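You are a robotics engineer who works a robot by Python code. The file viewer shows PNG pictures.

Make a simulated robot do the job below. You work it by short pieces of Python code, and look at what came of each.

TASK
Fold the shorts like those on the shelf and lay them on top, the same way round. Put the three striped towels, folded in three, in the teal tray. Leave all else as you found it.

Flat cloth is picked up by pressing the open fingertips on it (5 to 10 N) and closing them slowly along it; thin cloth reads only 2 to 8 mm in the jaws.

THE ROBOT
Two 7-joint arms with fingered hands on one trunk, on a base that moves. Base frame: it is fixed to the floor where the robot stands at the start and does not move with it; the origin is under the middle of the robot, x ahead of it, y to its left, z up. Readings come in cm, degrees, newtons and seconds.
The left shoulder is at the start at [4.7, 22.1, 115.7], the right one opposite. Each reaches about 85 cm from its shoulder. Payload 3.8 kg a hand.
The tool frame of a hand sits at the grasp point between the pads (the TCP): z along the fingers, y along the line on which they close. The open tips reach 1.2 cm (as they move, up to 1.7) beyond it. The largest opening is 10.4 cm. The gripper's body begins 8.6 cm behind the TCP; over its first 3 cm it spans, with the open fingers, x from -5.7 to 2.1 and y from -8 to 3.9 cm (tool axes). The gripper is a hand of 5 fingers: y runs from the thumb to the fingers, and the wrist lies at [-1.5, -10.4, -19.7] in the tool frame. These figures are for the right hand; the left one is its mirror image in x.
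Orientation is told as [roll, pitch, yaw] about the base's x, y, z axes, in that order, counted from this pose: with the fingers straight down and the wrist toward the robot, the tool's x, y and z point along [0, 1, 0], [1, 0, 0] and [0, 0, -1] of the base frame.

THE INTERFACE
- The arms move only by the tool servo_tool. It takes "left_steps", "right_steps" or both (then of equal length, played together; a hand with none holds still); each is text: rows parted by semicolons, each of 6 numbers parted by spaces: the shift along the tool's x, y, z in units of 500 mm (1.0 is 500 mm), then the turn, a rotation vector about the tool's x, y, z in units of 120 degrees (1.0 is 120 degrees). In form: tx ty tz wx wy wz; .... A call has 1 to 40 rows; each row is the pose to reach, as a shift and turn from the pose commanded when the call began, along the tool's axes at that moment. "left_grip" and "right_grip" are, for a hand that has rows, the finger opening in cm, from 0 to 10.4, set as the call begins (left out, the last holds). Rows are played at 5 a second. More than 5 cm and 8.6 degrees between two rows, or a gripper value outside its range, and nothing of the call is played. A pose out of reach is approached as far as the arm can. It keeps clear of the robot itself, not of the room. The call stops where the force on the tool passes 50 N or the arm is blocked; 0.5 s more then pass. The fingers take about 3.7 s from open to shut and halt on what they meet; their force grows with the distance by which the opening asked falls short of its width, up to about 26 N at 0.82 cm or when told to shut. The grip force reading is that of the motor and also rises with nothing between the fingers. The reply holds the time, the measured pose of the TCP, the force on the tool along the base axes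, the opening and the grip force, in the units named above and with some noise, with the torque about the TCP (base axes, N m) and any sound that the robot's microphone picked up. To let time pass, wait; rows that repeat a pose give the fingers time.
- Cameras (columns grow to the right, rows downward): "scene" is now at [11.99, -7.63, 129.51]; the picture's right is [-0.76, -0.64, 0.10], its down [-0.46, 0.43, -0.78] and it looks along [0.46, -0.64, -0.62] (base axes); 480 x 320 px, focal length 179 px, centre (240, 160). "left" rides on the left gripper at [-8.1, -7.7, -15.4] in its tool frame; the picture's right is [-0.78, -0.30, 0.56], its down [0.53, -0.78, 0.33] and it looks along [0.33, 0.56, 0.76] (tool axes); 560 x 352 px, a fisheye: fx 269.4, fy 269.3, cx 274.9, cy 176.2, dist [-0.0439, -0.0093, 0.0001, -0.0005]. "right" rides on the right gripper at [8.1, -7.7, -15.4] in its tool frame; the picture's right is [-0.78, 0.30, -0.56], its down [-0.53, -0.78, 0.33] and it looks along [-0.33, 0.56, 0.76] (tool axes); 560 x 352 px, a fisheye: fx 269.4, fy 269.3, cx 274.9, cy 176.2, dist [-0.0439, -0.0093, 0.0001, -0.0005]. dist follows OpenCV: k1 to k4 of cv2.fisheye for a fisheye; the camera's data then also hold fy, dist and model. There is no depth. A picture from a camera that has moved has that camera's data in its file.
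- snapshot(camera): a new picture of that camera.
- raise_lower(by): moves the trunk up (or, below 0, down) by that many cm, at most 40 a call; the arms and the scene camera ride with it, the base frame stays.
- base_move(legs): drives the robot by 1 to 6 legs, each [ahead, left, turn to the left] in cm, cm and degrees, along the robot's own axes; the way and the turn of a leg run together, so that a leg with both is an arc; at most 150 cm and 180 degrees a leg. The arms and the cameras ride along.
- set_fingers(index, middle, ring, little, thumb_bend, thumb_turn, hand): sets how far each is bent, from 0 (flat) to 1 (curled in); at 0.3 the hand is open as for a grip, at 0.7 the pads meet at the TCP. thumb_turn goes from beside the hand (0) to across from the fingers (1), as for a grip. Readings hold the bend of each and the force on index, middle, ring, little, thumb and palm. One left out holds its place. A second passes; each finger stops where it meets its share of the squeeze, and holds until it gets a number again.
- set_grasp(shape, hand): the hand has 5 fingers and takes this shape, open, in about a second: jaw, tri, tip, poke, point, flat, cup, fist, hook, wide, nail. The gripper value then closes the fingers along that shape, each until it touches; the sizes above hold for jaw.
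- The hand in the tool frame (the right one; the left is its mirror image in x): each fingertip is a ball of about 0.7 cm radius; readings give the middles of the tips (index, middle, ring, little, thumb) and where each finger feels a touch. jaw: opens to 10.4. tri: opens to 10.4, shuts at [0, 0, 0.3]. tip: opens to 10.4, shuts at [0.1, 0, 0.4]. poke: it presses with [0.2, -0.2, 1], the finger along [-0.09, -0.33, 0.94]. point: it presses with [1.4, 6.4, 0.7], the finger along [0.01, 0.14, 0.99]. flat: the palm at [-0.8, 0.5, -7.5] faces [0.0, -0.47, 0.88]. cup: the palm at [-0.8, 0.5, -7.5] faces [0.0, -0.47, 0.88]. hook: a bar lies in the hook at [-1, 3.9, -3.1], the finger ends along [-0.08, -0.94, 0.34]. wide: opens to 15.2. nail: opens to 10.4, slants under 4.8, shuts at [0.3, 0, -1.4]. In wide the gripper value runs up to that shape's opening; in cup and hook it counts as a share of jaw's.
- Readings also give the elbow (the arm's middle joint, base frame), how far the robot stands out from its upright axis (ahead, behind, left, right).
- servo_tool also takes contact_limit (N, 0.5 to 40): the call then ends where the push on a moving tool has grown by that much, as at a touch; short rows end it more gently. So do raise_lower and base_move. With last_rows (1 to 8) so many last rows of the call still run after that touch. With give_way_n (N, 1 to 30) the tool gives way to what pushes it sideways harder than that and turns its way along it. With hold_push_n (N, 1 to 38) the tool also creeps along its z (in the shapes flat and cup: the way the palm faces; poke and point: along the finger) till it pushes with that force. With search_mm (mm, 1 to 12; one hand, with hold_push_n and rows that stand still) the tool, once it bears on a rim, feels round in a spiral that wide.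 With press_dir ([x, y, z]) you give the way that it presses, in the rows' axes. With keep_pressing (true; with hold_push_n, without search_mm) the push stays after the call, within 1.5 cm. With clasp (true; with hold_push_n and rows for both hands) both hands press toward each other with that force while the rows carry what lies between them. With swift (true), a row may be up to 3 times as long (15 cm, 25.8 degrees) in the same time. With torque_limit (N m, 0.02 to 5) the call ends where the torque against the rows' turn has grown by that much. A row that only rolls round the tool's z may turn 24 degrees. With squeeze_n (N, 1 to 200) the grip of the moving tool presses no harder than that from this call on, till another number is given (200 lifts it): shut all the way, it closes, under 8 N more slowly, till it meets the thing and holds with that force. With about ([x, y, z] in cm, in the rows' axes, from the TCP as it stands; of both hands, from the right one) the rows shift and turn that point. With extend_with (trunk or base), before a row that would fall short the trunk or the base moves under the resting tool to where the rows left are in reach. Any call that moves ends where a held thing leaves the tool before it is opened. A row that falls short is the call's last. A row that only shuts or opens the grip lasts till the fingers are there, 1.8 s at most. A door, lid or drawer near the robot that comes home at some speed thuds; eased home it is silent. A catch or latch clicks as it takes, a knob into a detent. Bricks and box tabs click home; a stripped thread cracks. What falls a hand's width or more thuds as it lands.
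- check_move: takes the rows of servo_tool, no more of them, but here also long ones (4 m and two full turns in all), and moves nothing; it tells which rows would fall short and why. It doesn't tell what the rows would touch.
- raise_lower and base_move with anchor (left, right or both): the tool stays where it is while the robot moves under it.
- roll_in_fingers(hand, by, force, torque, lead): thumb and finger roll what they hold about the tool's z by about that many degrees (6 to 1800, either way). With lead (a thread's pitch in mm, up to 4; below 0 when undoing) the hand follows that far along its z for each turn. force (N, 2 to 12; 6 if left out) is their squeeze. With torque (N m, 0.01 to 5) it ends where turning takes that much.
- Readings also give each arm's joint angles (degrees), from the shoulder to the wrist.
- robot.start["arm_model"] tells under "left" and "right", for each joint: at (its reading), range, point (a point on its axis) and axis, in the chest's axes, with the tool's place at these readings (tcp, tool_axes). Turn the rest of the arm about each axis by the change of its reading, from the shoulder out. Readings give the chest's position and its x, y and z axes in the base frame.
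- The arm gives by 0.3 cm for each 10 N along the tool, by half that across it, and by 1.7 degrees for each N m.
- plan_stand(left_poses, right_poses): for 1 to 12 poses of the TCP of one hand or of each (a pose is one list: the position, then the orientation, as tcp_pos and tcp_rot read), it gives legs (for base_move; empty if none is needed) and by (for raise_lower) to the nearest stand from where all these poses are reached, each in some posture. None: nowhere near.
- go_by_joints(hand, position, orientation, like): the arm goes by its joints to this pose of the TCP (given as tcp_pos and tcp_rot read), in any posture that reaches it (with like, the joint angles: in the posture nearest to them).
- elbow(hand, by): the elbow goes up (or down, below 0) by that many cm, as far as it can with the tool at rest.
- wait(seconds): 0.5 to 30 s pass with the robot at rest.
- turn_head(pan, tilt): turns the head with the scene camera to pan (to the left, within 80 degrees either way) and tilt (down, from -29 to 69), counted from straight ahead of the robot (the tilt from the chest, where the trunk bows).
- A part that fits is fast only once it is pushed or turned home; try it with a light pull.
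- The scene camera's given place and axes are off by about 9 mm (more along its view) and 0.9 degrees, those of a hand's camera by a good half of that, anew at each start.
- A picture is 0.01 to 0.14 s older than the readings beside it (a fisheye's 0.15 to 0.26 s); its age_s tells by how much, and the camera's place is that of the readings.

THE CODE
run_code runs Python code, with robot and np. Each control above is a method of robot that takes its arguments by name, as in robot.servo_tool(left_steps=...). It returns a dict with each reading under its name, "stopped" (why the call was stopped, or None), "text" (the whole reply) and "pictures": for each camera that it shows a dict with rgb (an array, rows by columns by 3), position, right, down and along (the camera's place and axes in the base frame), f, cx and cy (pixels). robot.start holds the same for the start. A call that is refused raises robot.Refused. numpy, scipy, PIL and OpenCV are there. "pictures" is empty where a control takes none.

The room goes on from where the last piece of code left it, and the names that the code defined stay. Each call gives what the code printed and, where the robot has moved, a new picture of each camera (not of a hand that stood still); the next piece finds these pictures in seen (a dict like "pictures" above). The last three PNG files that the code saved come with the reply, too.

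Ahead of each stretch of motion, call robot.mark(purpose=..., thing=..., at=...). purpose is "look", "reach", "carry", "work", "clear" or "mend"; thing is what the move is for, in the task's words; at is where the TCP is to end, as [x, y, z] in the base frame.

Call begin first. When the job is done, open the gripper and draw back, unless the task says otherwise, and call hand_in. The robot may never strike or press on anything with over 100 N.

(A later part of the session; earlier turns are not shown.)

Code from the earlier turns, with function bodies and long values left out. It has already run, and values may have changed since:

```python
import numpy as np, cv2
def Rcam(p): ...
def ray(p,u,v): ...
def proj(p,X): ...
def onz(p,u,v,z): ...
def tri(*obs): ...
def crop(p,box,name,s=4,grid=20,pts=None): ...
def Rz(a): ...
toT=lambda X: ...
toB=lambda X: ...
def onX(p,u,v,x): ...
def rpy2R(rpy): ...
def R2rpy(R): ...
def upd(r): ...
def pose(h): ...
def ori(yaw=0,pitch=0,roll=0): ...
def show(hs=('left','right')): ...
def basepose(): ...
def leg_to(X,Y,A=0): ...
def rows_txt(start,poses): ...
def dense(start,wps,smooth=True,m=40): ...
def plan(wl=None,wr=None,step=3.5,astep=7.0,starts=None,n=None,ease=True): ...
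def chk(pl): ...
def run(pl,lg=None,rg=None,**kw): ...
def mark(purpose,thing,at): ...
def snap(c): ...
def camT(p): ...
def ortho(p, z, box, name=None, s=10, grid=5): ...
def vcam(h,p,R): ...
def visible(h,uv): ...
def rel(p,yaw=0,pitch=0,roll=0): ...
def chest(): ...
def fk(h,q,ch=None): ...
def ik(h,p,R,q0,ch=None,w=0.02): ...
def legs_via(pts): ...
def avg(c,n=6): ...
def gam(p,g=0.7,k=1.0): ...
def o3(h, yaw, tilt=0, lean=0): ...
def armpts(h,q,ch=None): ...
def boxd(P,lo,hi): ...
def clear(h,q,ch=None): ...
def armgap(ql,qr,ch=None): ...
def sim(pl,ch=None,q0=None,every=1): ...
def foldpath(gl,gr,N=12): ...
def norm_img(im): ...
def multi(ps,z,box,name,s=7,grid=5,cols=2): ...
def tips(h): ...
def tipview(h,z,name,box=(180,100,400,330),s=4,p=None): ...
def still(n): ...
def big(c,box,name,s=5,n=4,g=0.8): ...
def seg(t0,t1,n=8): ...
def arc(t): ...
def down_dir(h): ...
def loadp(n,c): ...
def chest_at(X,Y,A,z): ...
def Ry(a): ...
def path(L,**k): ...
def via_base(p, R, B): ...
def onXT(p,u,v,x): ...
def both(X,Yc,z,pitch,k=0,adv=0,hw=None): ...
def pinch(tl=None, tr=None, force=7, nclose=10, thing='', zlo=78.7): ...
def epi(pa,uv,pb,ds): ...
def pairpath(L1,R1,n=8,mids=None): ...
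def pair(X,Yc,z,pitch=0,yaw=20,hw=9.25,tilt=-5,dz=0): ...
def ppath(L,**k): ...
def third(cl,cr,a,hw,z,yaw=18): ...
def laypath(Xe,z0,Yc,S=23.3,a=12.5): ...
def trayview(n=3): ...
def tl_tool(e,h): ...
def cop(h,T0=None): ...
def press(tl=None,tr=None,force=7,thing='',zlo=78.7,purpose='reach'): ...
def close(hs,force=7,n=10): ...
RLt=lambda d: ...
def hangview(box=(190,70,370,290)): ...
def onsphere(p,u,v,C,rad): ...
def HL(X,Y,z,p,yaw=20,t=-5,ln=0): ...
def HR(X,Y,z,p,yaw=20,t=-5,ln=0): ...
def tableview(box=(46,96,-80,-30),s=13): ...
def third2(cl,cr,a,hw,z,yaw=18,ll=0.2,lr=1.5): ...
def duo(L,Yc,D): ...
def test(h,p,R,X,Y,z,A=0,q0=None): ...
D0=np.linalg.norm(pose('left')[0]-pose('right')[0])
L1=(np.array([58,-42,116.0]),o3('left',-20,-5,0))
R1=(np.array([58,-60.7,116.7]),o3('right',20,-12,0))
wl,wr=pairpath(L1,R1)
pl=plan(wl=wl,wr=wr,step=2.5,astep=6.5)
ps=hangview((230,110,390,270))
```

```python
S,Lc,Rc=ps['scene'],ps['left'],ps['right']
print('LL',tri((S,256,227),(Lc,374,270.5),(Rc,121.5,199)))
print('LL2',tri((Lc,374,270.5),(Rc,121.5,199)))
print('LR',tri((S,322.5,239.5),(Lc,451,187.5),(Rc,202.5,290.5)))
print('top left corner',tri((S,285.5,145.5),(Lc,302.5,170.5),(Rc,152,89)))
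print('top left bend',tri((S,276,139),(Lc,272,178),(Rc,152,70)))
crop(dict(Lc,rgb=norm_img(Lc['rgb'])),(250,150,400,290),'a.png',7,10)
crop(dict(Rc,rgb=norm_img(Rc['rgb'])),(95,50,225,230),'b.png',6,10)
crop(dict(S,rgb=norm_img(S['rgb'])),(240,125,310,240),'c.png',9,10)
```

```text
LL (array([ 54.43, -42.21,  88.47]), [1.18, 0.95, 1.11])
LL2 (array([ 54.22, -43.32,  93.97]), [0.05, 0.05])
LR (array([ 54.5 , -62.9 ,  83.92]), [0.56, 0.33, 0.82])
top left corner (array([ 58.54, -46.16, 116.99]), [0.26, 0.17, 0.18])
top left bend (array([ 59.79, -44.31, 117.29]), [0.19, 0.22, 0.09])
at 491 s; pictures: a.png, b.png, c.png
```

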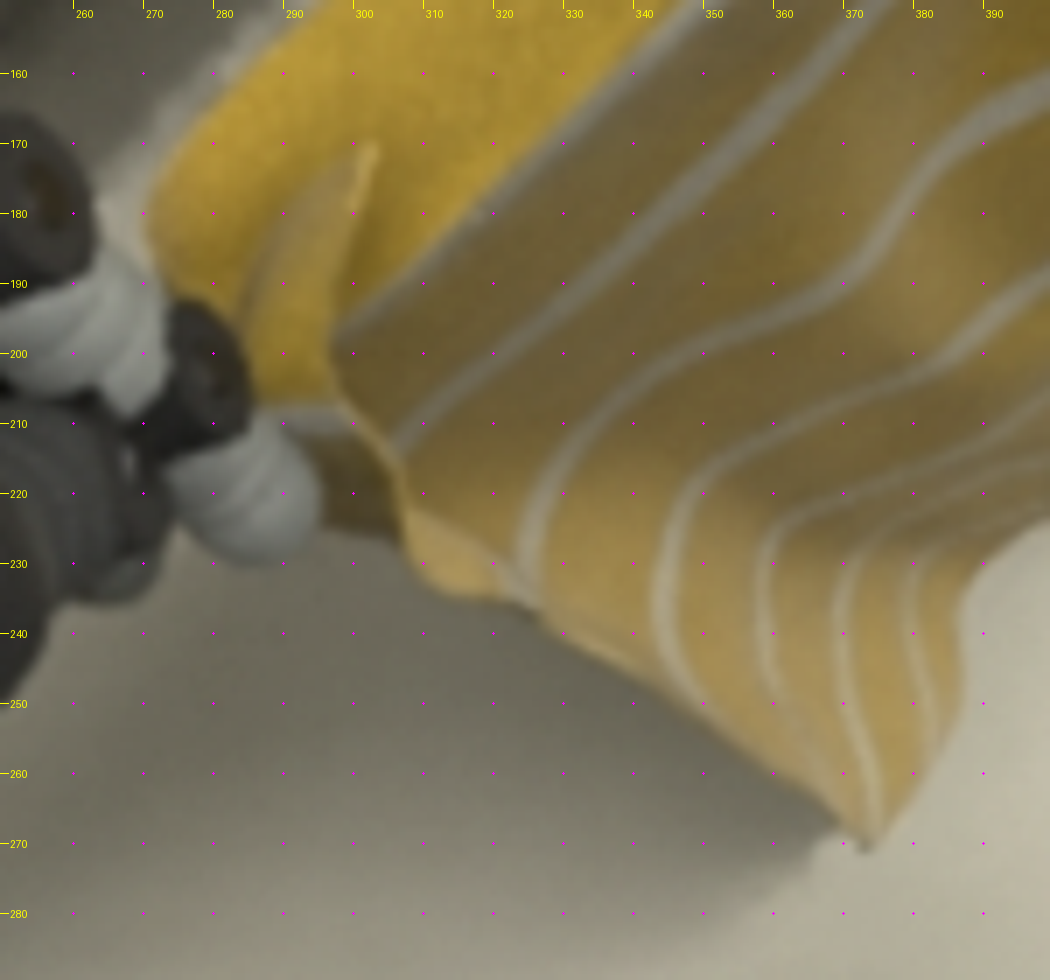

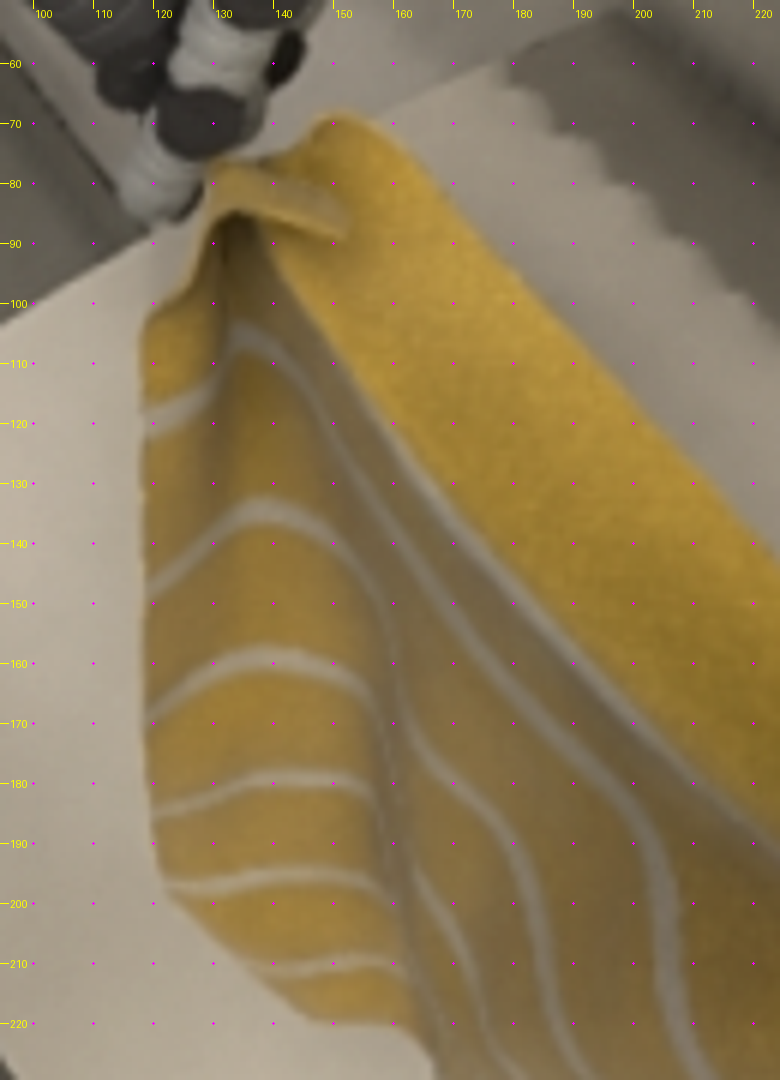

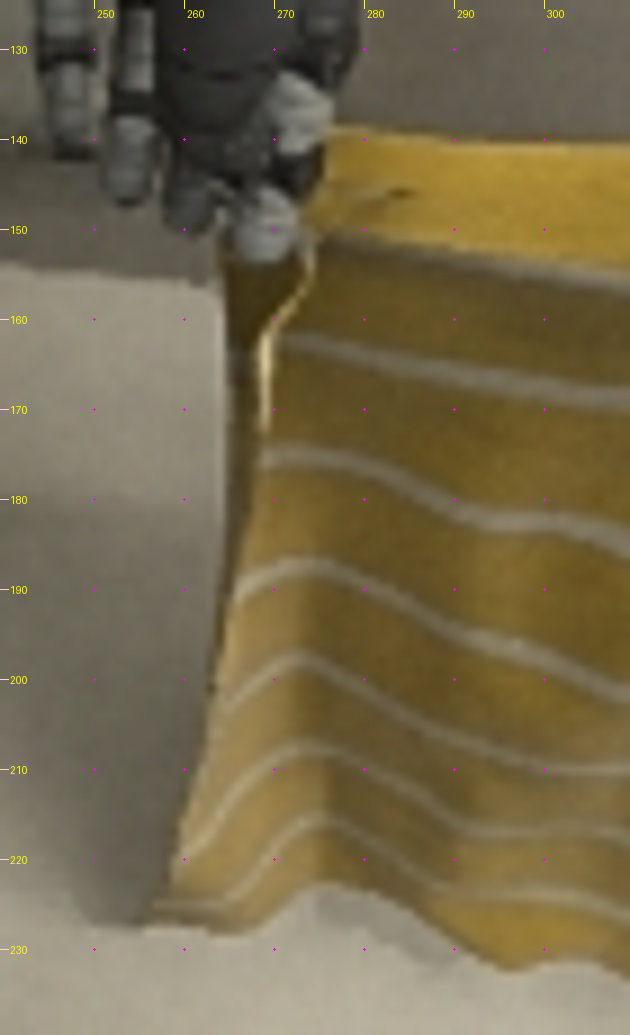

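```python
wl=[HL(56.8,-43.2,113,0,22),HL(57.8,-44,110.3,-1,22),HL(61.5,-44.6,106,-3,21),HL(71,-45,96.3,-11),HL(80,-45,87.5,-17),HL(85.7,-45,82,-20)]
wr=[HR(56.8,-62.0,113.7,0,20,-10),HR(57.8,-62.9,111.0,-1,20,-9),HR(61.5,-63.5,106.6,-3,20,-8),HR(71,-63.9,96.8,-11,20,-7),HR(80.3,-63.9,87.9,-17,20,-7),HR(86.4,-63.9,82.2,-20,20,-7)]
pl=plan(wl=wl,wr=wr,step=2.0)
r=chk(pl); sim(pl,every=3)
```

```text
every row is in reach
left fingertips at the last pose, as now bent (base frame): [[65.7, -70.8, 81.5], [67.3, -69.7, 81.5], [67.9, -68.3, 81.9], [68.7, -67.0, 83.1], [67.0, -70.8, 82.3]]
right fingertips at the last pose, as now bent (base frame): [[61.6, -87.9, 81.9], [61.3, -89.8, 81.9], [61.0, -91.3, 82.2], [61.0, -92.8, 83.5], [60.6, -88.5, 81.8]]
0  | l [ 58 -42 115] e0.0 q[107  41 -92 131  70 -72  76] el[ 45  -3 135] c[ 6.5 42.  40.2] | r [ 58 -61 116] e0.0 q[ 26  53  -2 136  72 -94  32] el[ 32 -88 114] c[ 6.3 32.3 40. ] gap 8.3
3  | l [ 58 -44 110] e0.0 q[102  38 -97 130  60 -69  80] el[ 47  -4 133] c[ 6.7 36.9 39.9] | r [ 58 -63 111] e0.0 q[ 10  53   4 138  65 -87  24] el[ 28 -88 112] c[ 6.5 32.4 39.8] gap 8.0
6  | l [ 62 -45 106] e0.0 q[  97   35 -102  123   50  -65   81] el[ 48  -6 130] c[ 4.2 32.5 36.2] | r [ 62 -64 106] e0.0 q[  9  51  -2 132  57 -79  19] el[ 27 -87 110] c[ 3.9 31.4 36.2] gap 7.5
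9  | l [ 66 -45 102] e0.0 q[  93   32 -106  115   41  -60   81] el[ 49  -7 128] c[ 4.6 28.2 32.3] | r [ 66 -64 102] e0.0 q[ 10  48  -8 124  50 -70  13] el[ 28 -85 109] c[ 4.2 28.6 32.2] gap 7.3
12  | l [ 70 -45  97] e0.0 q[  88   29 -108  106   32  -54   83] el[ 49  -8 126] c[ 5.4 23.8 28.4] | r [ 70 -64  98] e0.0 q[ 12  43 -13 114  45 -61   8] el[ 29 -84 107] c[ 4.9 24.2 28.3] gap 7.1
15  | l [ 74 -45  93] e0.0 q[  83   25 -109   94   25  -48   84] el[ 50 -10 123] c[ 6.6 19.6 24.4] | r [ 74 -64  94] e0.0 q[ 16  38 -18 102  42 -52   2] el[ 31 -81 106] c[ 6.  20.  24.2] gap 7.1
18  | l [ 78 -45  89] e0.0 q[  77   19 -109   80   19  -40   85] el[ 50 -13 120] c[ 7.7 15.4 20.4] | r [ 79 -64  90] e0.0 q[ 21  33 -22  88  43 -43  -6] el[ 33 -79 105] c[ 7.6 15.7 20.1] gap 7.1
21  | l [ 82 -45  85] e0.0 q[  72   12 -109   62   14  -31   86] el[ 49 -17 117] c[ 8.2 11.3 16.5] | r [ 83 -64  86] e0.0 q[ 28  27 -25  70  48 -34 -17] el[ 36 -76 106] c[10.8 11.5 16. ] gap 7.1
24  | l [ 86 -45  82] e0.0 q[  66    2 -109   39   10  -20   87] el[ 48 -22 115] c[ 9.8  7.9 13.2] | r [ 86 -64  82] e0.0 q[ 36  20 -27  50  61 -26 -35] el[ 40 -73 107] c[14.4  8.1 12.5] gap 7.1
at 491 s; pictures: scene
```

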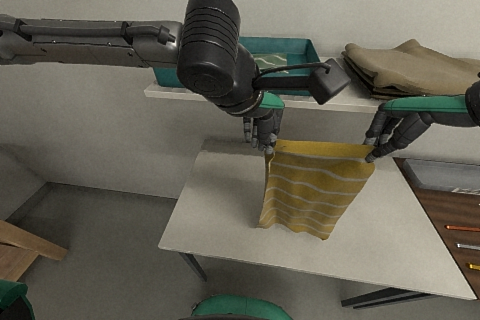

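```python
mark('work','yellow striped towel, spread it flat',wr[-1][0])
run(pl); show()
ps=tableview()
```

```text
t 496.0 stopped None
left [ 85.58 -45.08  81.81] [  1.8 -18.3 -21.4] F [0.5 0.7 0.1] open 0.0 gf 25.9 ff [0.0, 0.0, 0.0, 0.1, 0.0, 0.0] elb [ 48.16 -21.92 114.62] q [64.8, 1.9, -106.5, 38.4, 11.4, -19.0, 84.1]
right [ 86.51 -63.78  82.31] [  0.1 -18.8  21.1] F [0.25 0.19 0.1 ] open 0.0 gf 26.3 ff [0.0, 0.0, 0.0, 0.0, 0.0, 0.0] elb [ 40.43 -73.14 107.31] q [36.9, 20.7, -29.3, 49.4, 62.1, -25.1, -34.7]
at 496 s; pictures: scene, right, left, _t.png, m.png
```

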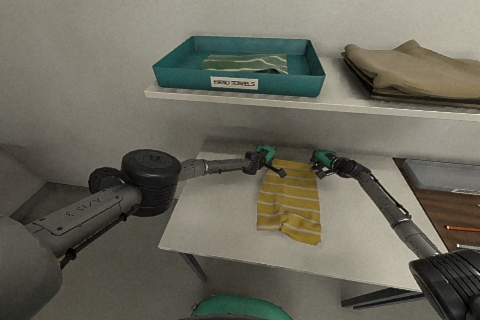

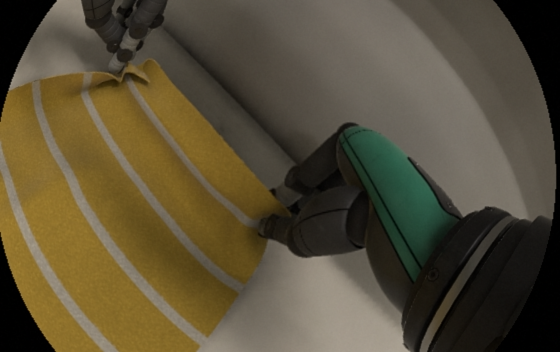

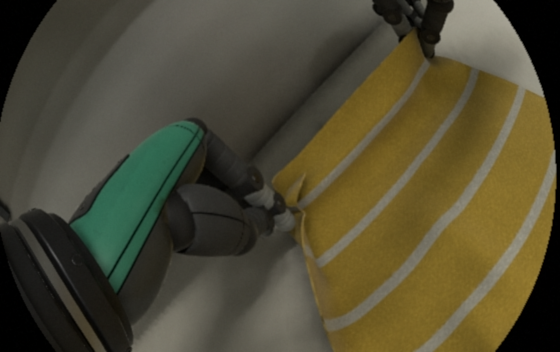

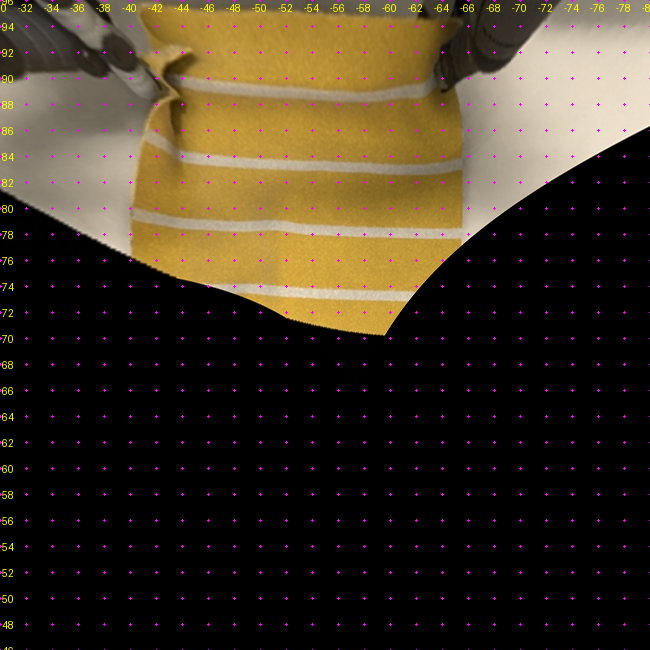

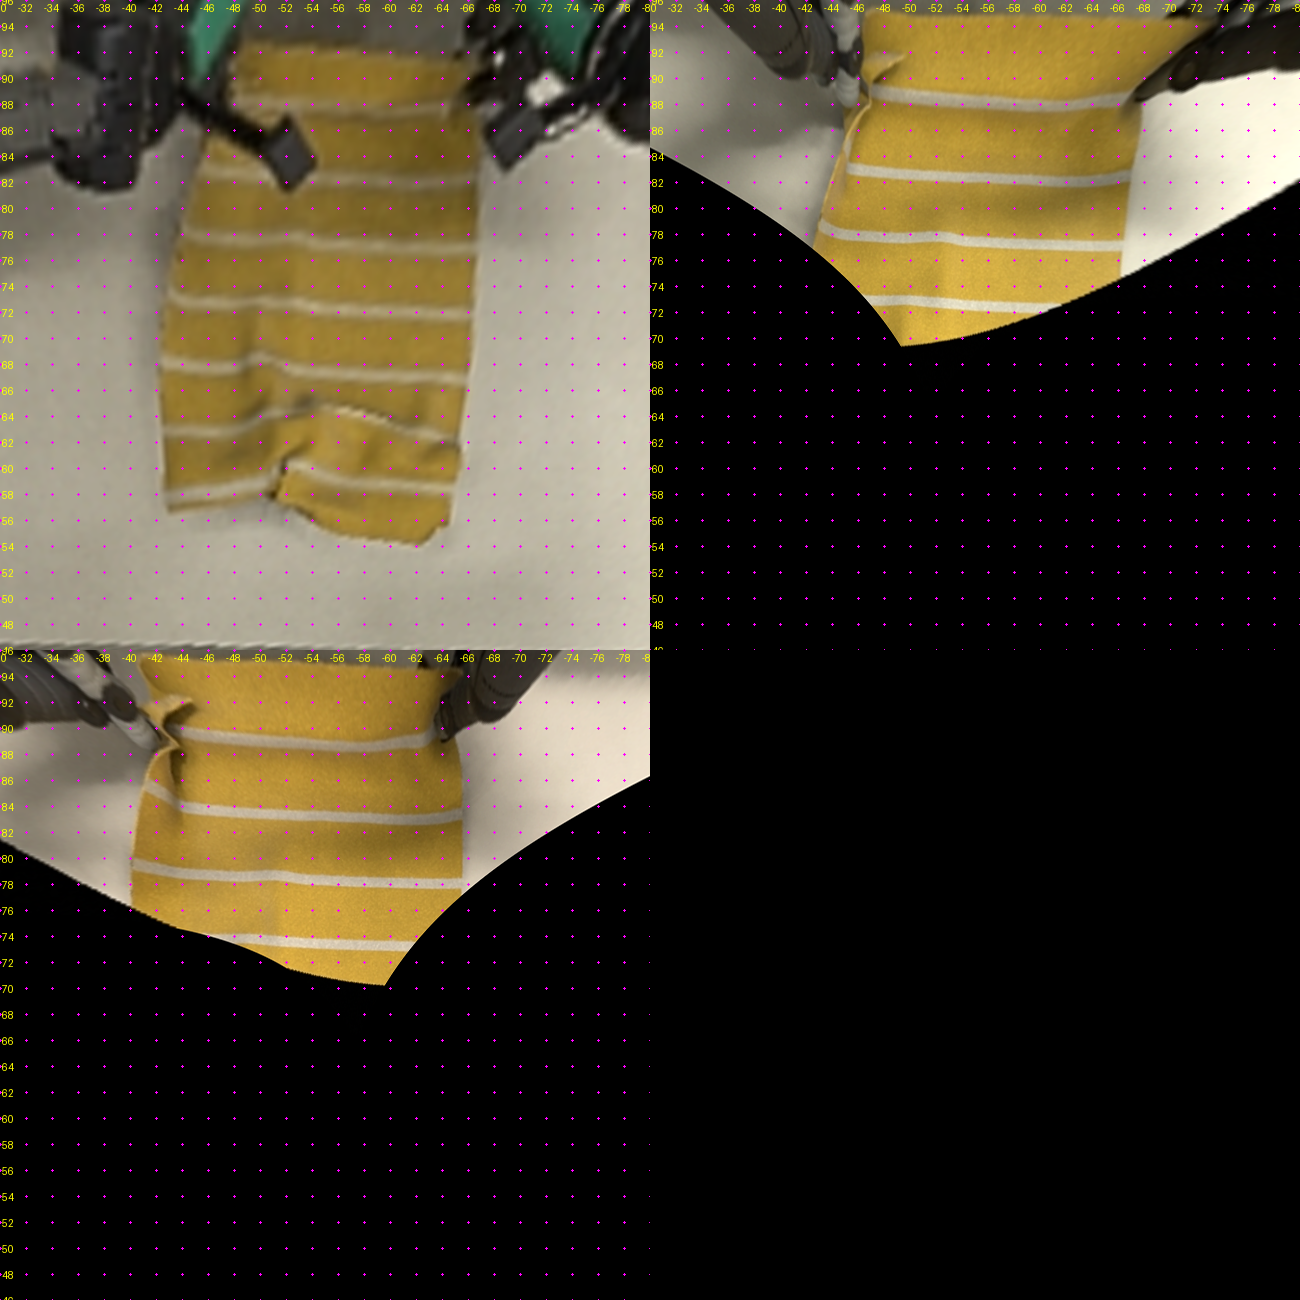

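```python
p=big('scene',(245,195,335,255),'a.png',12,8)
q=dict(p,rgb=np.clip(p['rgb']*1.4,0,255).astype(np.uint8)); ortho(q,78.3,(48,76,-70,-38),'b.png',28,2)
```

```text
at 496 s; pictures: a.png, b.png
```

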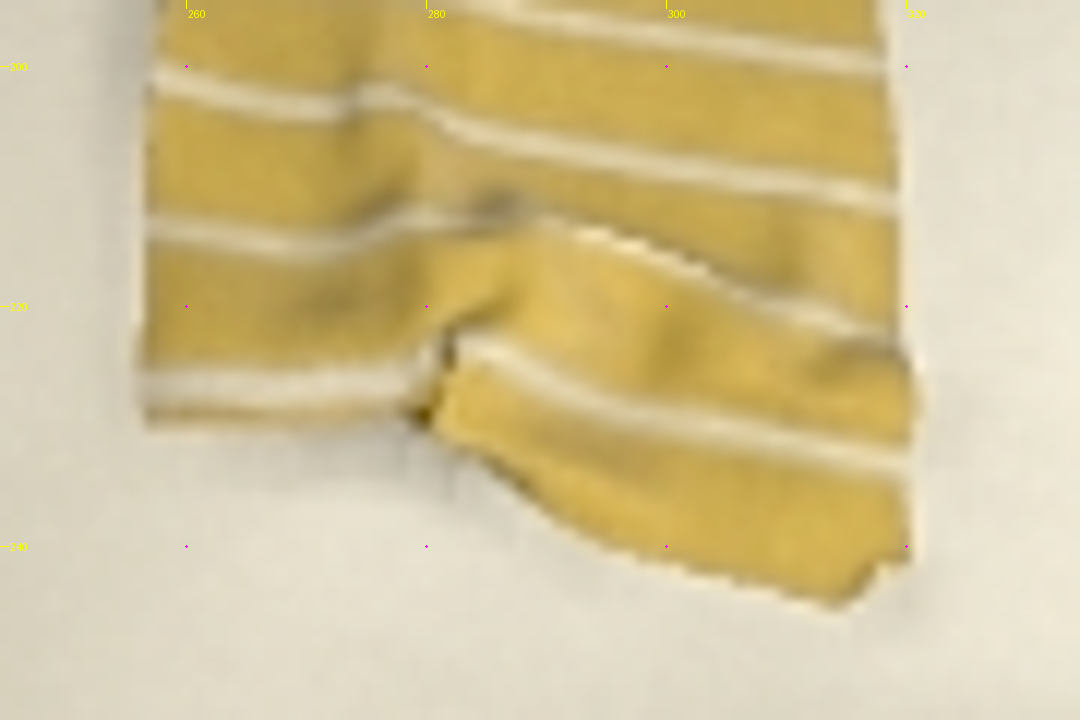

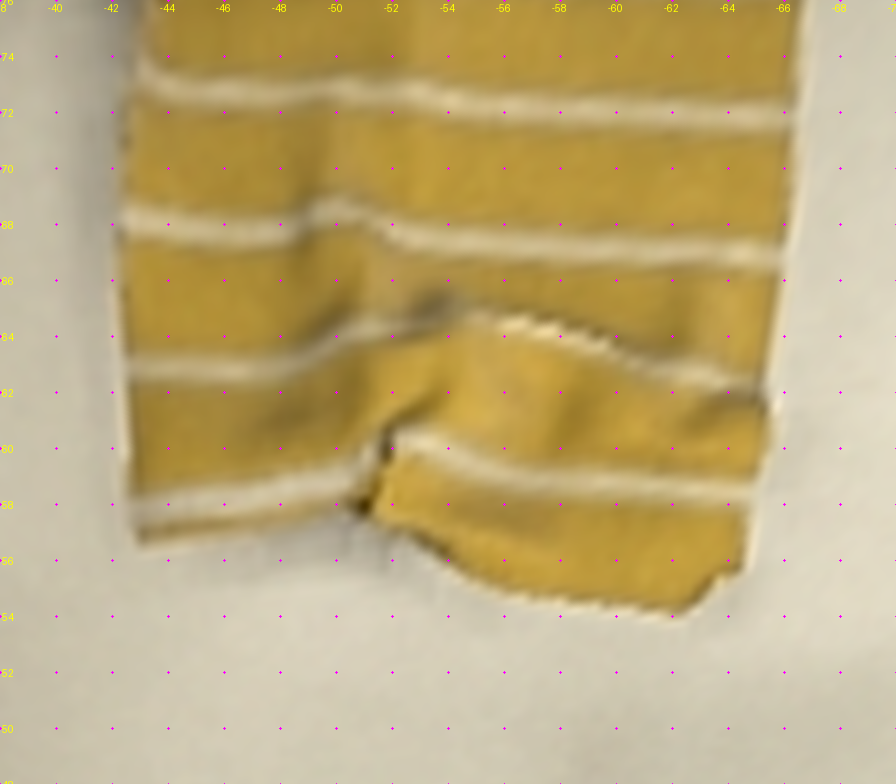

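```python
tl,tr,ang=third2((54.1,-41.9),(53.0,-65.3),11.0,hw=8.6,z=83.3,yaw=20)
print(np.round(tl[0],1),np.round(tr[0],1),ang)
(pL,RL),(pR,RR)=pose('left'),pose('right')
mark('clear','yellow striped towel',pR+[0,0,5])
upd(robot.servo_tool(left_steps=still(1),right_steps=still(1),left_grip=5.8,right_grip=5.8)); show()
wl=[(pL+[-1.5,1.0,4.5],RL),HL(78,-44.3,88,-10),(tl[0]+[2,0,2.5],tl[1]),tl]
wr=[(pR+[-0.5,-1.5,5],RR),HR(78,-64,88.5,-10),(tr[0]+[2,0,2.5],tr[1]),tr]
pl=plan(wl=wl,wr=wr,step=2.5)
r=chk(pl)
p=big('scene',(235,140,345,255),'a.png',8,4)
```

```text
[ 64.9 -45.5  83.1] [ 64.1 -62.7  83.4] -2.691410015778397
t 498.1 stopped None
left [ 85.56 -45.08  81.83] [  1.9 -18.4 -21.3] F [0.66 0.54 0.  ] open 5.71 gf 0.0 ff [0.1, 0.0, 0.0, 0.1, 0.1, 0.0] elb [ 48.12 -21.81 114.49] q [64.8, 1.9, -106.4, 38.6, 11.0, -19.3, 84.3]
right [ 86.52 -63.7   82.25] [ -0.  -18.9  21.1] F [0.03 0.22 0.2 ] open 5.7 gf 0.1 ff [0.1, 0.0, 0.0, 0.0, 0.1, 0.0] elb [ 40.43 -73.14 107.31] q [36.9, 20.5, -29.3, 49.3, 62.0, -24.9, -34.7]
every row is in reach
left fingertips at the last pose, as now bent (base frame): [[48.9, -67.1, 82.8], [50.0, -65.8, 82.6], [51.2, -64.6, 82.9], [52.4, -63.5, 84.0], [43.8, -61.8, 82.9]]
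right fingertips at the last pose, as now bent (base frame): [[43.8, -79.7, 83.2], [43.8, -81.4, 83.0], [43.7, -83.1, 83.3], [43.9, -84.7, 84.4], [36.5, -80.1, 83.0]]
at 498 s; pictures: scene, right, left, a.png
```

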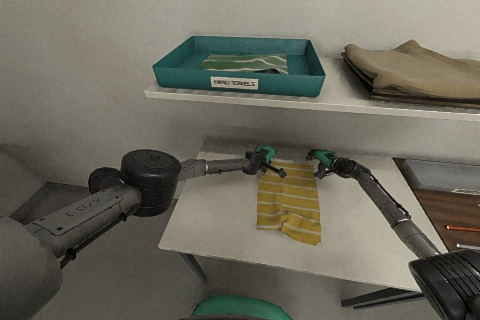

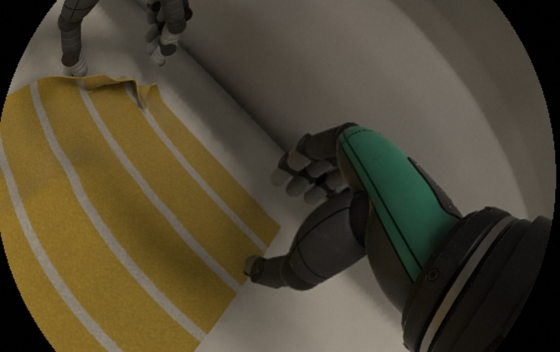

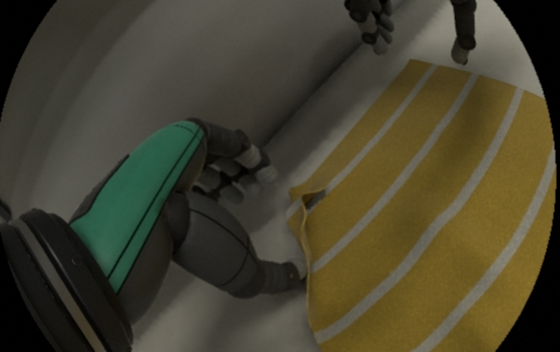

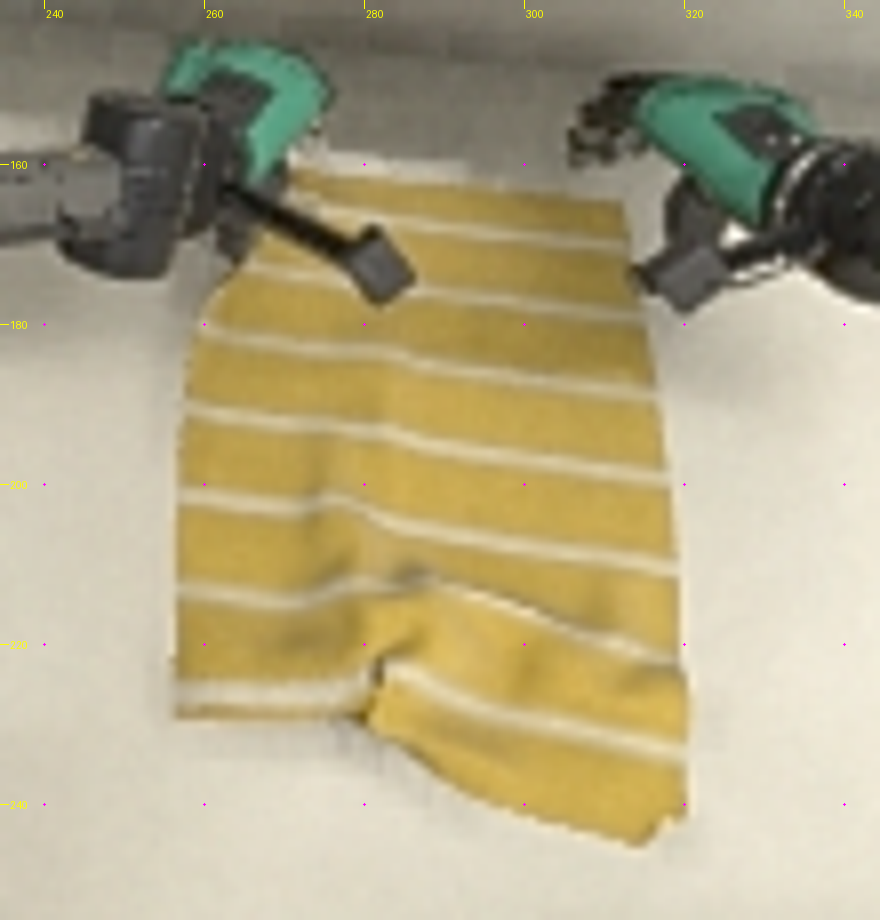

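```python
mark('reach','yellow striped towel, at a third of its length',tr[0])
run(pl,lg=5.8,rg=5.8); show()
ps=tableview((50,92,-74,-36),16)
```

```text
t 501.3 stopped None
left [ 64.92 -45.54  83.18] [ -4.7  -0.2 -22.5] F [ 0.28  0.73 -0.7 ] open 5.71 gf 0.0 ff [0.0, 0.1, 0.0, 0.0, 0.0, 0.0] elb [ 48.76 -11.01 119.  ] q [74.5, 23.1, -113.8, 94.4, 27.2, -44.9, 85.3]
right [ 64.14 -62.73  83.42] [ 4.9 -1.6 17.2] F [-0.06 -0.13  0.2 ] open 5.7 gf 0.0 ff [0.1, 0.1, 0.0, 0.0, 0.1, 0.0] elb [ 24.73 -82.54 105.6 ] q [0.9, 41.2, -21.8, 107.4, 34.0, -50.2, 13.1]
at 501 s; pictures: scene, right, left, _t.png, m.png
```

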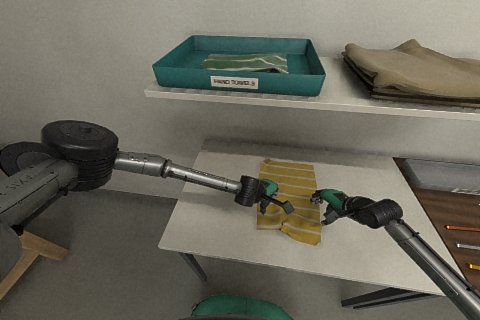

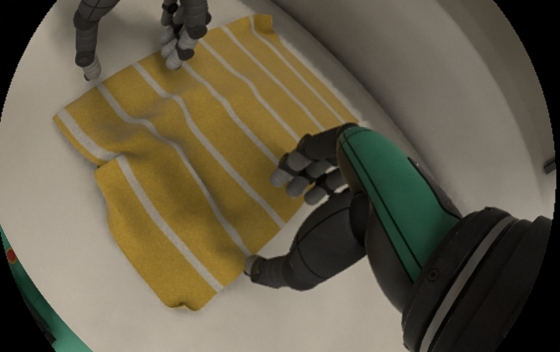

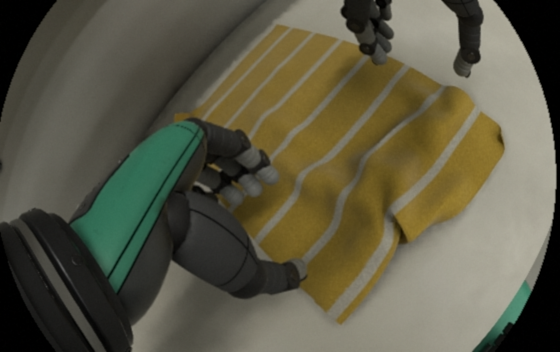

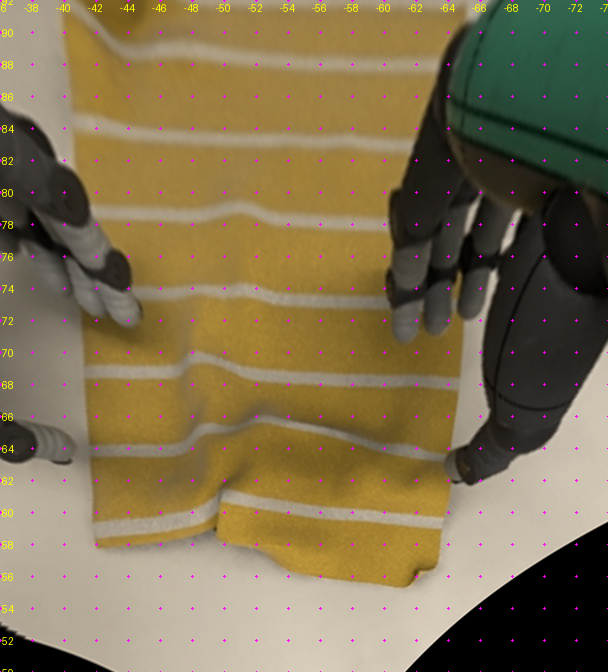

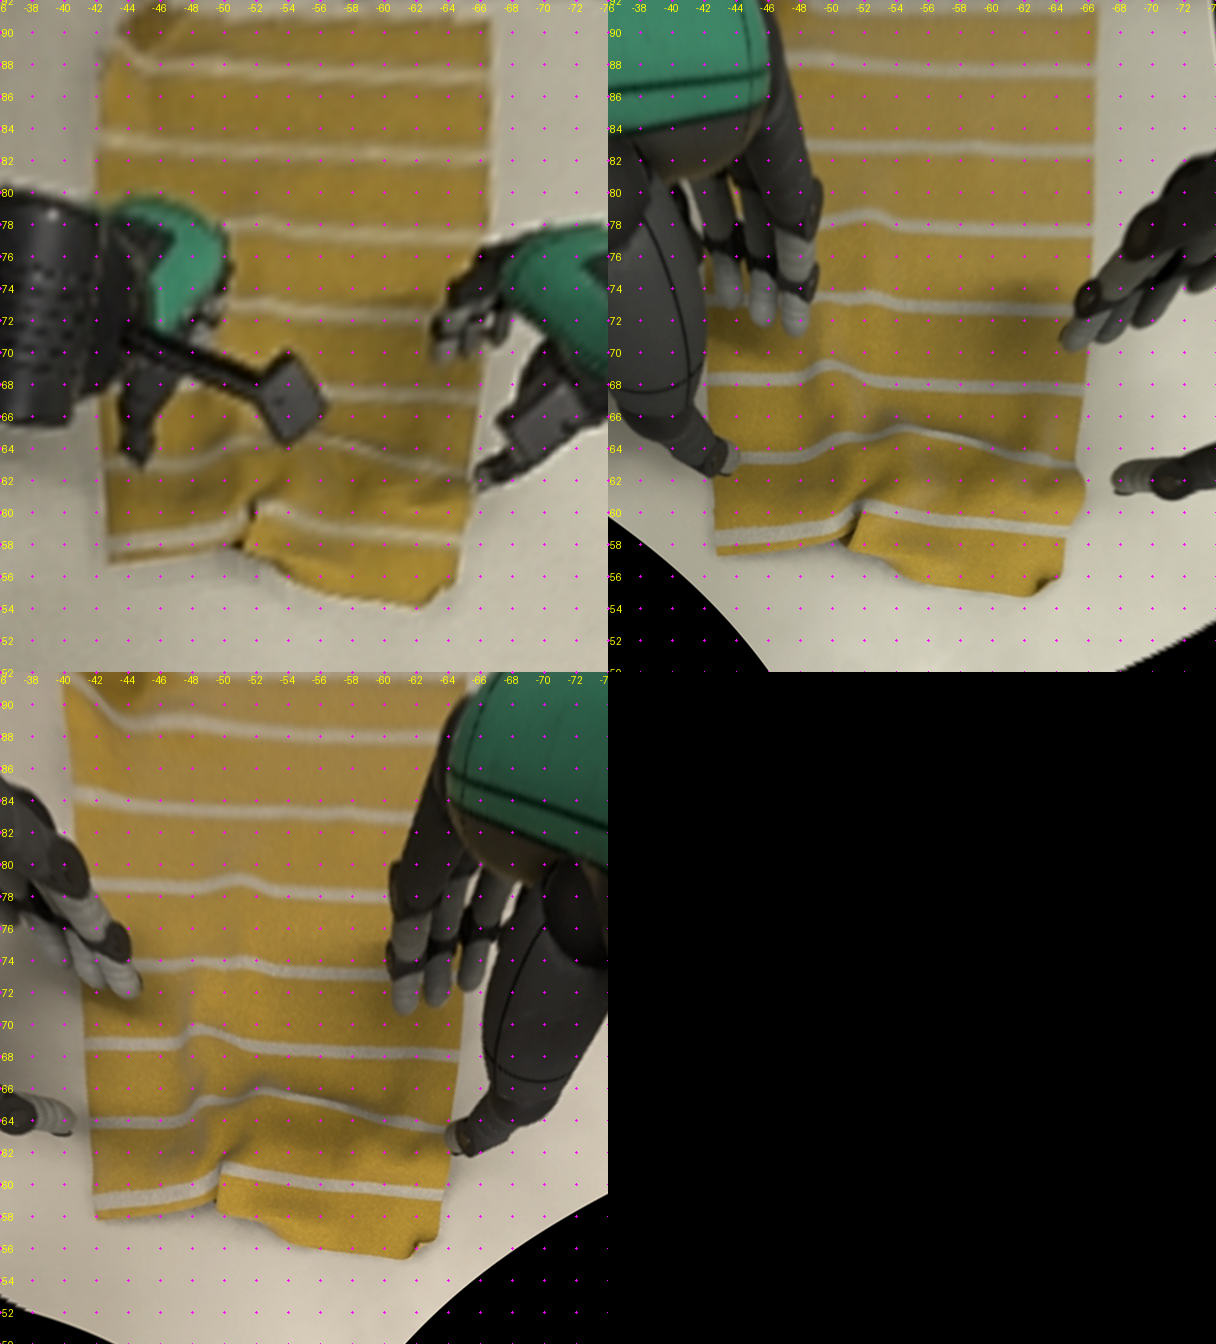

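```python
tl=(np.array([65.3,-45.5,83.1]),o3('left',-22,-5,0.2)); tr=(np.array([65.45,-61.5,83.4]),o3('right',18,-5,1.5))
T0=press(tl=tl,tr=tr,thing='yellow striped towel, at a third of its length')
tipview('left',78.3,'a.png',p=avg('left',3)); tipview('right',78.3,'b.png',p=avg('right',3))
```

```text
t 505.3 stopped None
left [ 65.31 -45.6   79.07] [ -5.1  -0.4 -22.1] F [0.34 0.86 6.7 ] open 4.81 gf 1.0 ff [0.1, 0.2, 0.1, 0.0, 0.1, 0.0] elb [ 48.19 -12.49 116.5 ] q [69.1, 20.2, -114.1, 86.3, 23.1, -40.7, 86.9]
right [ 65.51 -61.49  79.52] [ 4.8 -1.6 17.7] F [-0.41 -0.04  5.9 ] open 5.7 gf 0.0 ff [0.0, 0.1, 0.0, 0.1, 0.0, 0.1] elb [ 26.11 -80.37 104.27] q [4.5, 36.1, -25.8, 98.1, 32.3, -45.8, 10.0]
left cop [-1.2  0.7 -6.8] raw [-0.  -1.  -6.8]
right cop [-0.5 -1.4 -5.9] raw [-0.6 -1.4 -5.9]
at 505 s; pictures: scene, right, left, a.png, b.png
```

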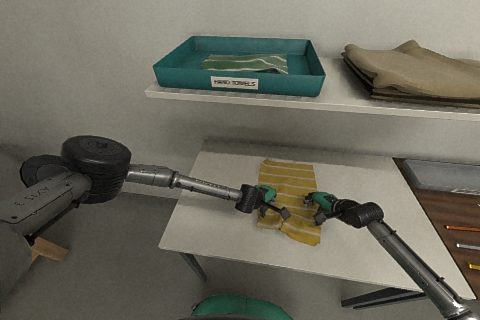

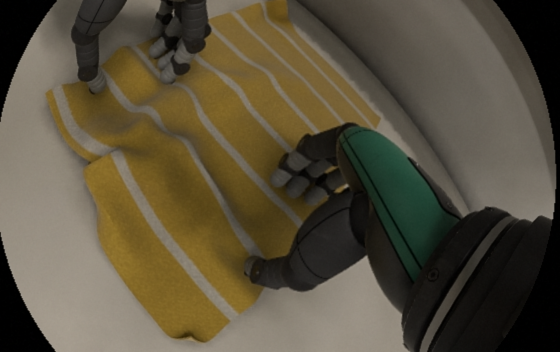

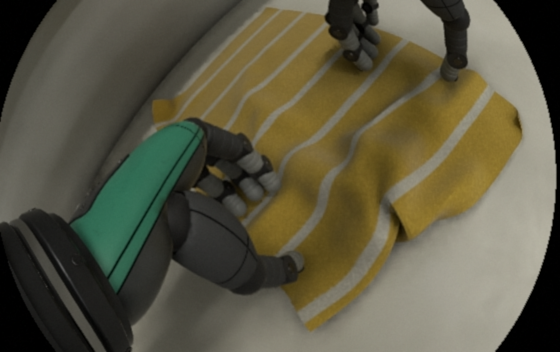

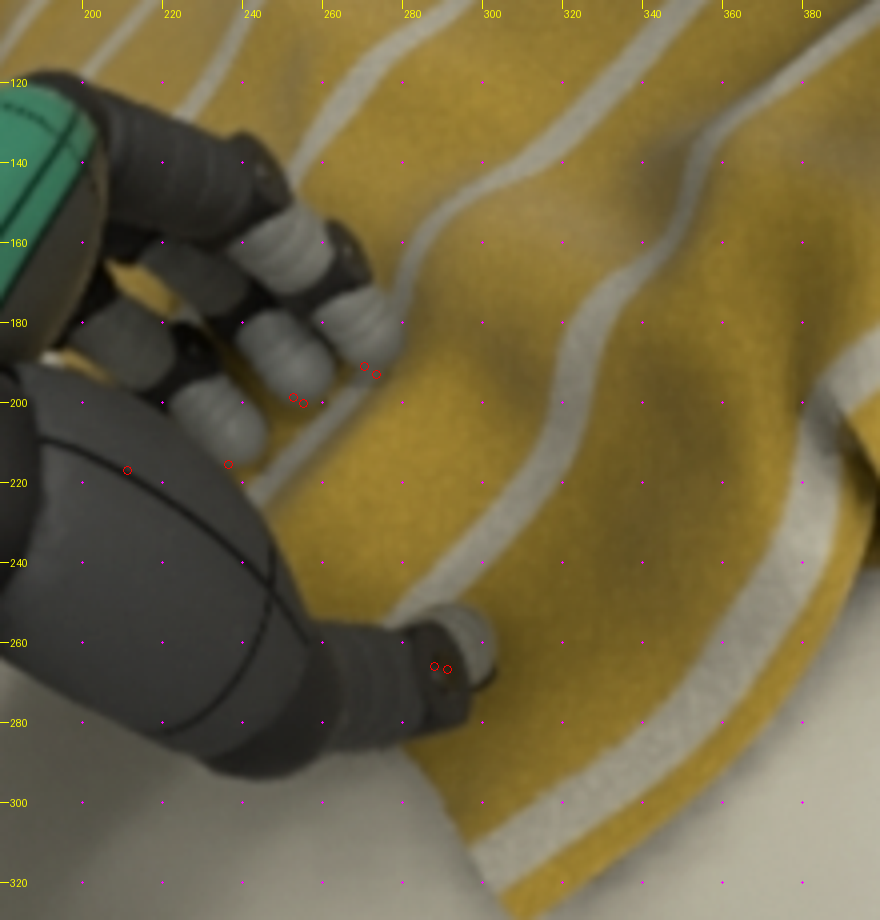

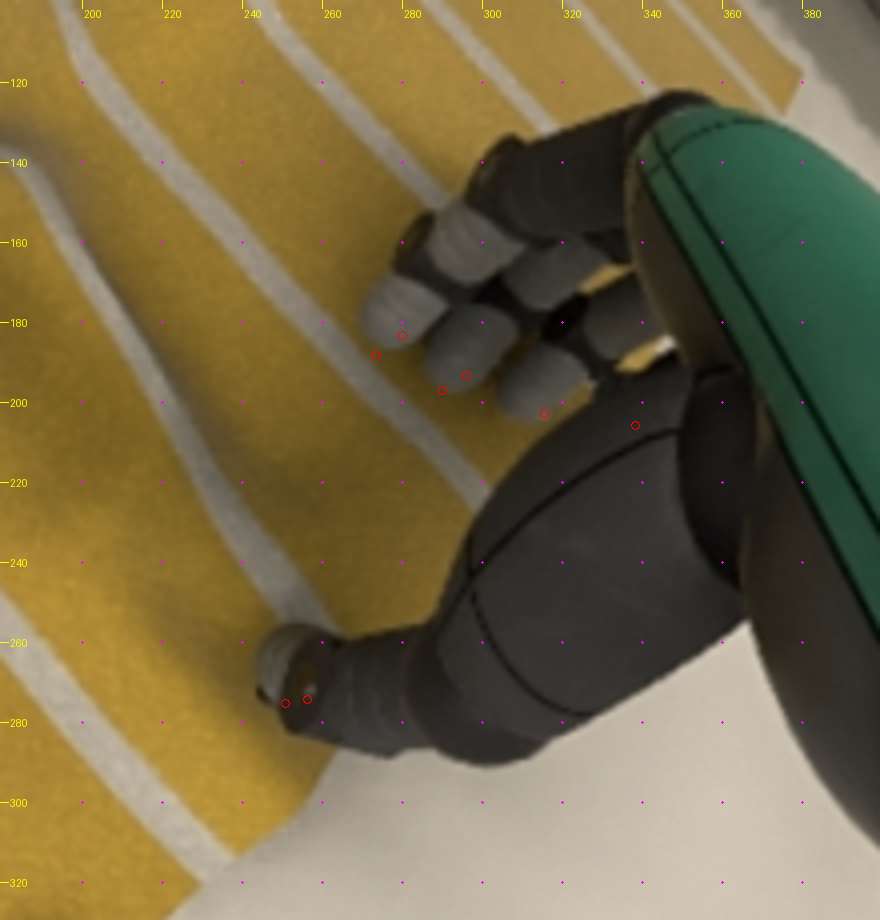

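```python
close(('left','right'),7,12)
tipview('left',78.3,'a.png',p=avg('left',3)); tipview('right',78.3,'b.png',p=avg('right',3))
```

```text
t 506.5 stopped stopped in row 1 (left hand): the held thing left the tool; the commanded pose is now the measured one
left [ 65.4  -45.64  79.02] [ -5.1  -0.4 -22.1] F [0.5 0.7 4. ] open 1.29 gf 0.0 ff [0.1, 0.0, 0.0, 0.0, 0.1, 0.0] elb [ 48.19 -12.49 116.5 ] q [69.1, 20.2, -114.1, 86.4, 22.9, -40.8, 87.0]
right [ 65.55 -61.5   79.56] [ 4.9 -1.5 17.7] F [-0.    0.32  1.8 ] open 3.55 gf 0.1 ff [0.1, 0.0, 0.0, 0.0, 0.1, 0.0] elb [ 26.11 -80.37 104.27] q [4.5, 36.2, -25.8, 98.3, 32.3, -46.0, 10.1]
at 508 s; pictures: scene, right, left, a.png, b.png
```

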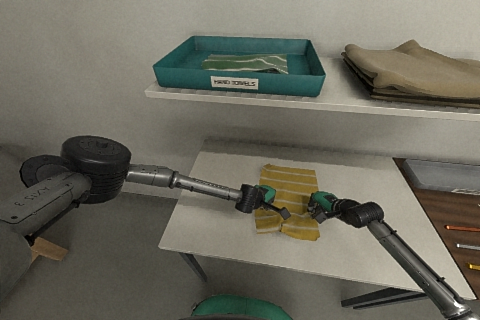

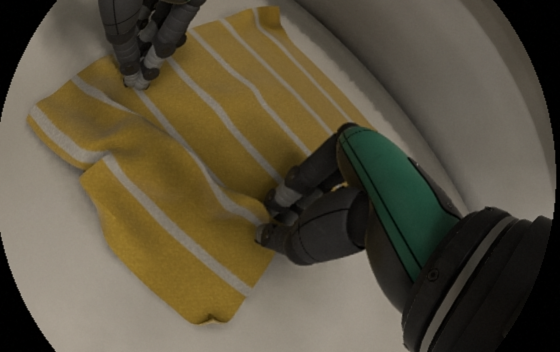

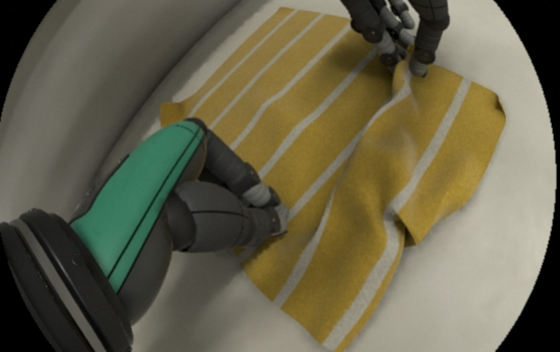

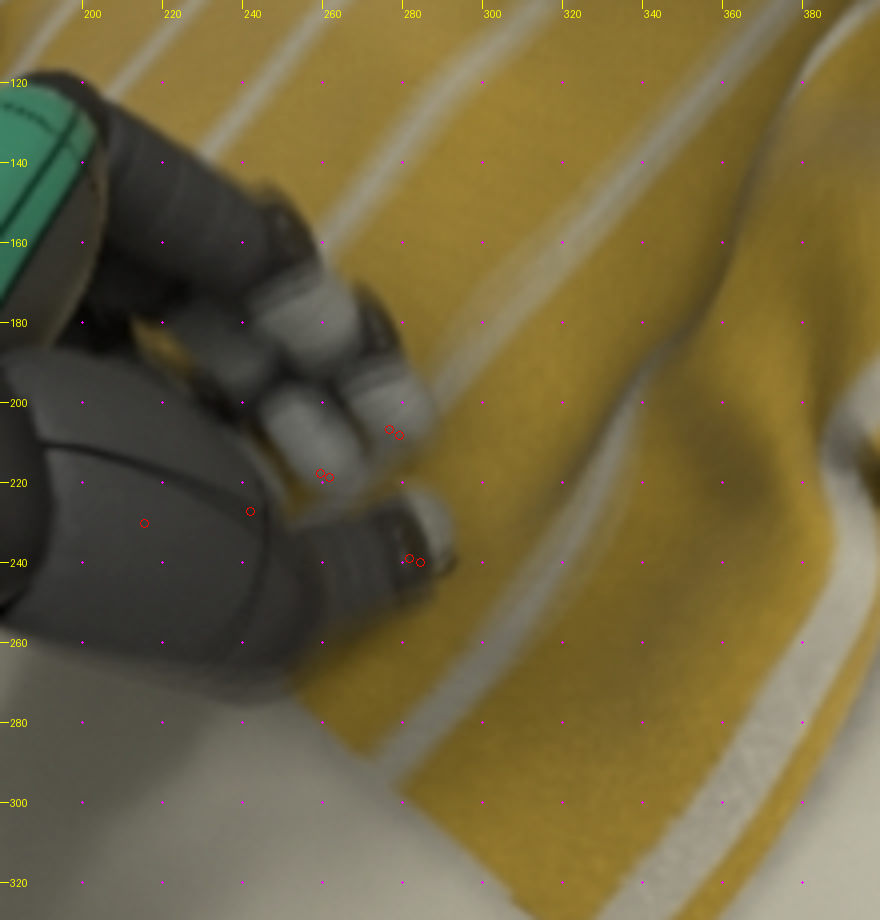

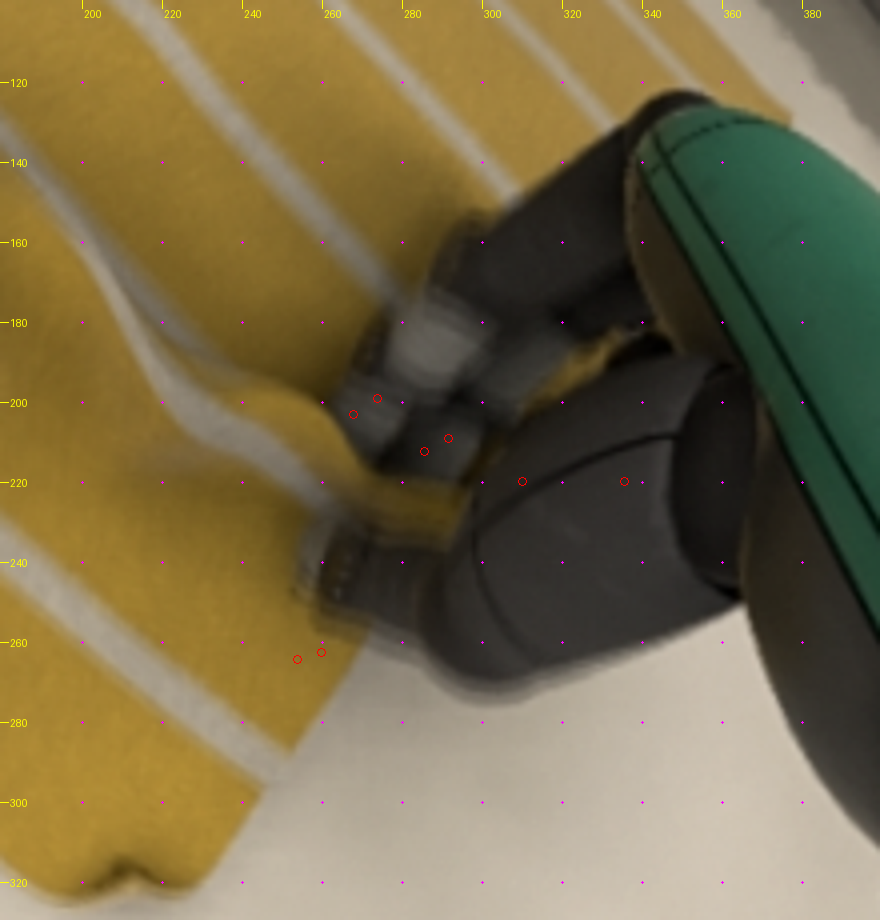

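```python
upd(robot.servo_tool(right_steps=still(3),right_grip=0,hold_push_n=5)); show()
ps=tableview((48,90,-74,-36),16)
tipview('left',78.3,'a.png',p=ps['left']); tipview('right',78.3,'b.png',p=ps['right'])
```

```text
t 510.8 stopped None
left [ 65.36 -45.65  79.03] [ -5.2  -0.4 -22.1] F [ 0.7  -0.18  2.6 ] open 0.0 gf 25.8 ff [0.1, 0.0, 0.1, 0.1, 0.0, 0.0] elb [ 48.11 -12.53 116.52] q [69.1, 20.2, -114.1, 86.3, 23.0, -40.8, 87.0]
right [ 65.54 -61.5   79.55] [ 4.9 -1.6 17.8] F [-0.32 -0.    4.7 ] open 0.0 gf 26.6 ff [0.0, 0.1, 0.1, 0.0, 0.1, 0.0] elb [ 26.11 -80.37 104.27] q [4.5, 36.2, -25.8, 98.2, 32.3, -45.7, 10.0]
at 513 s; pictures: scene, m.png, a.png, b.png
```

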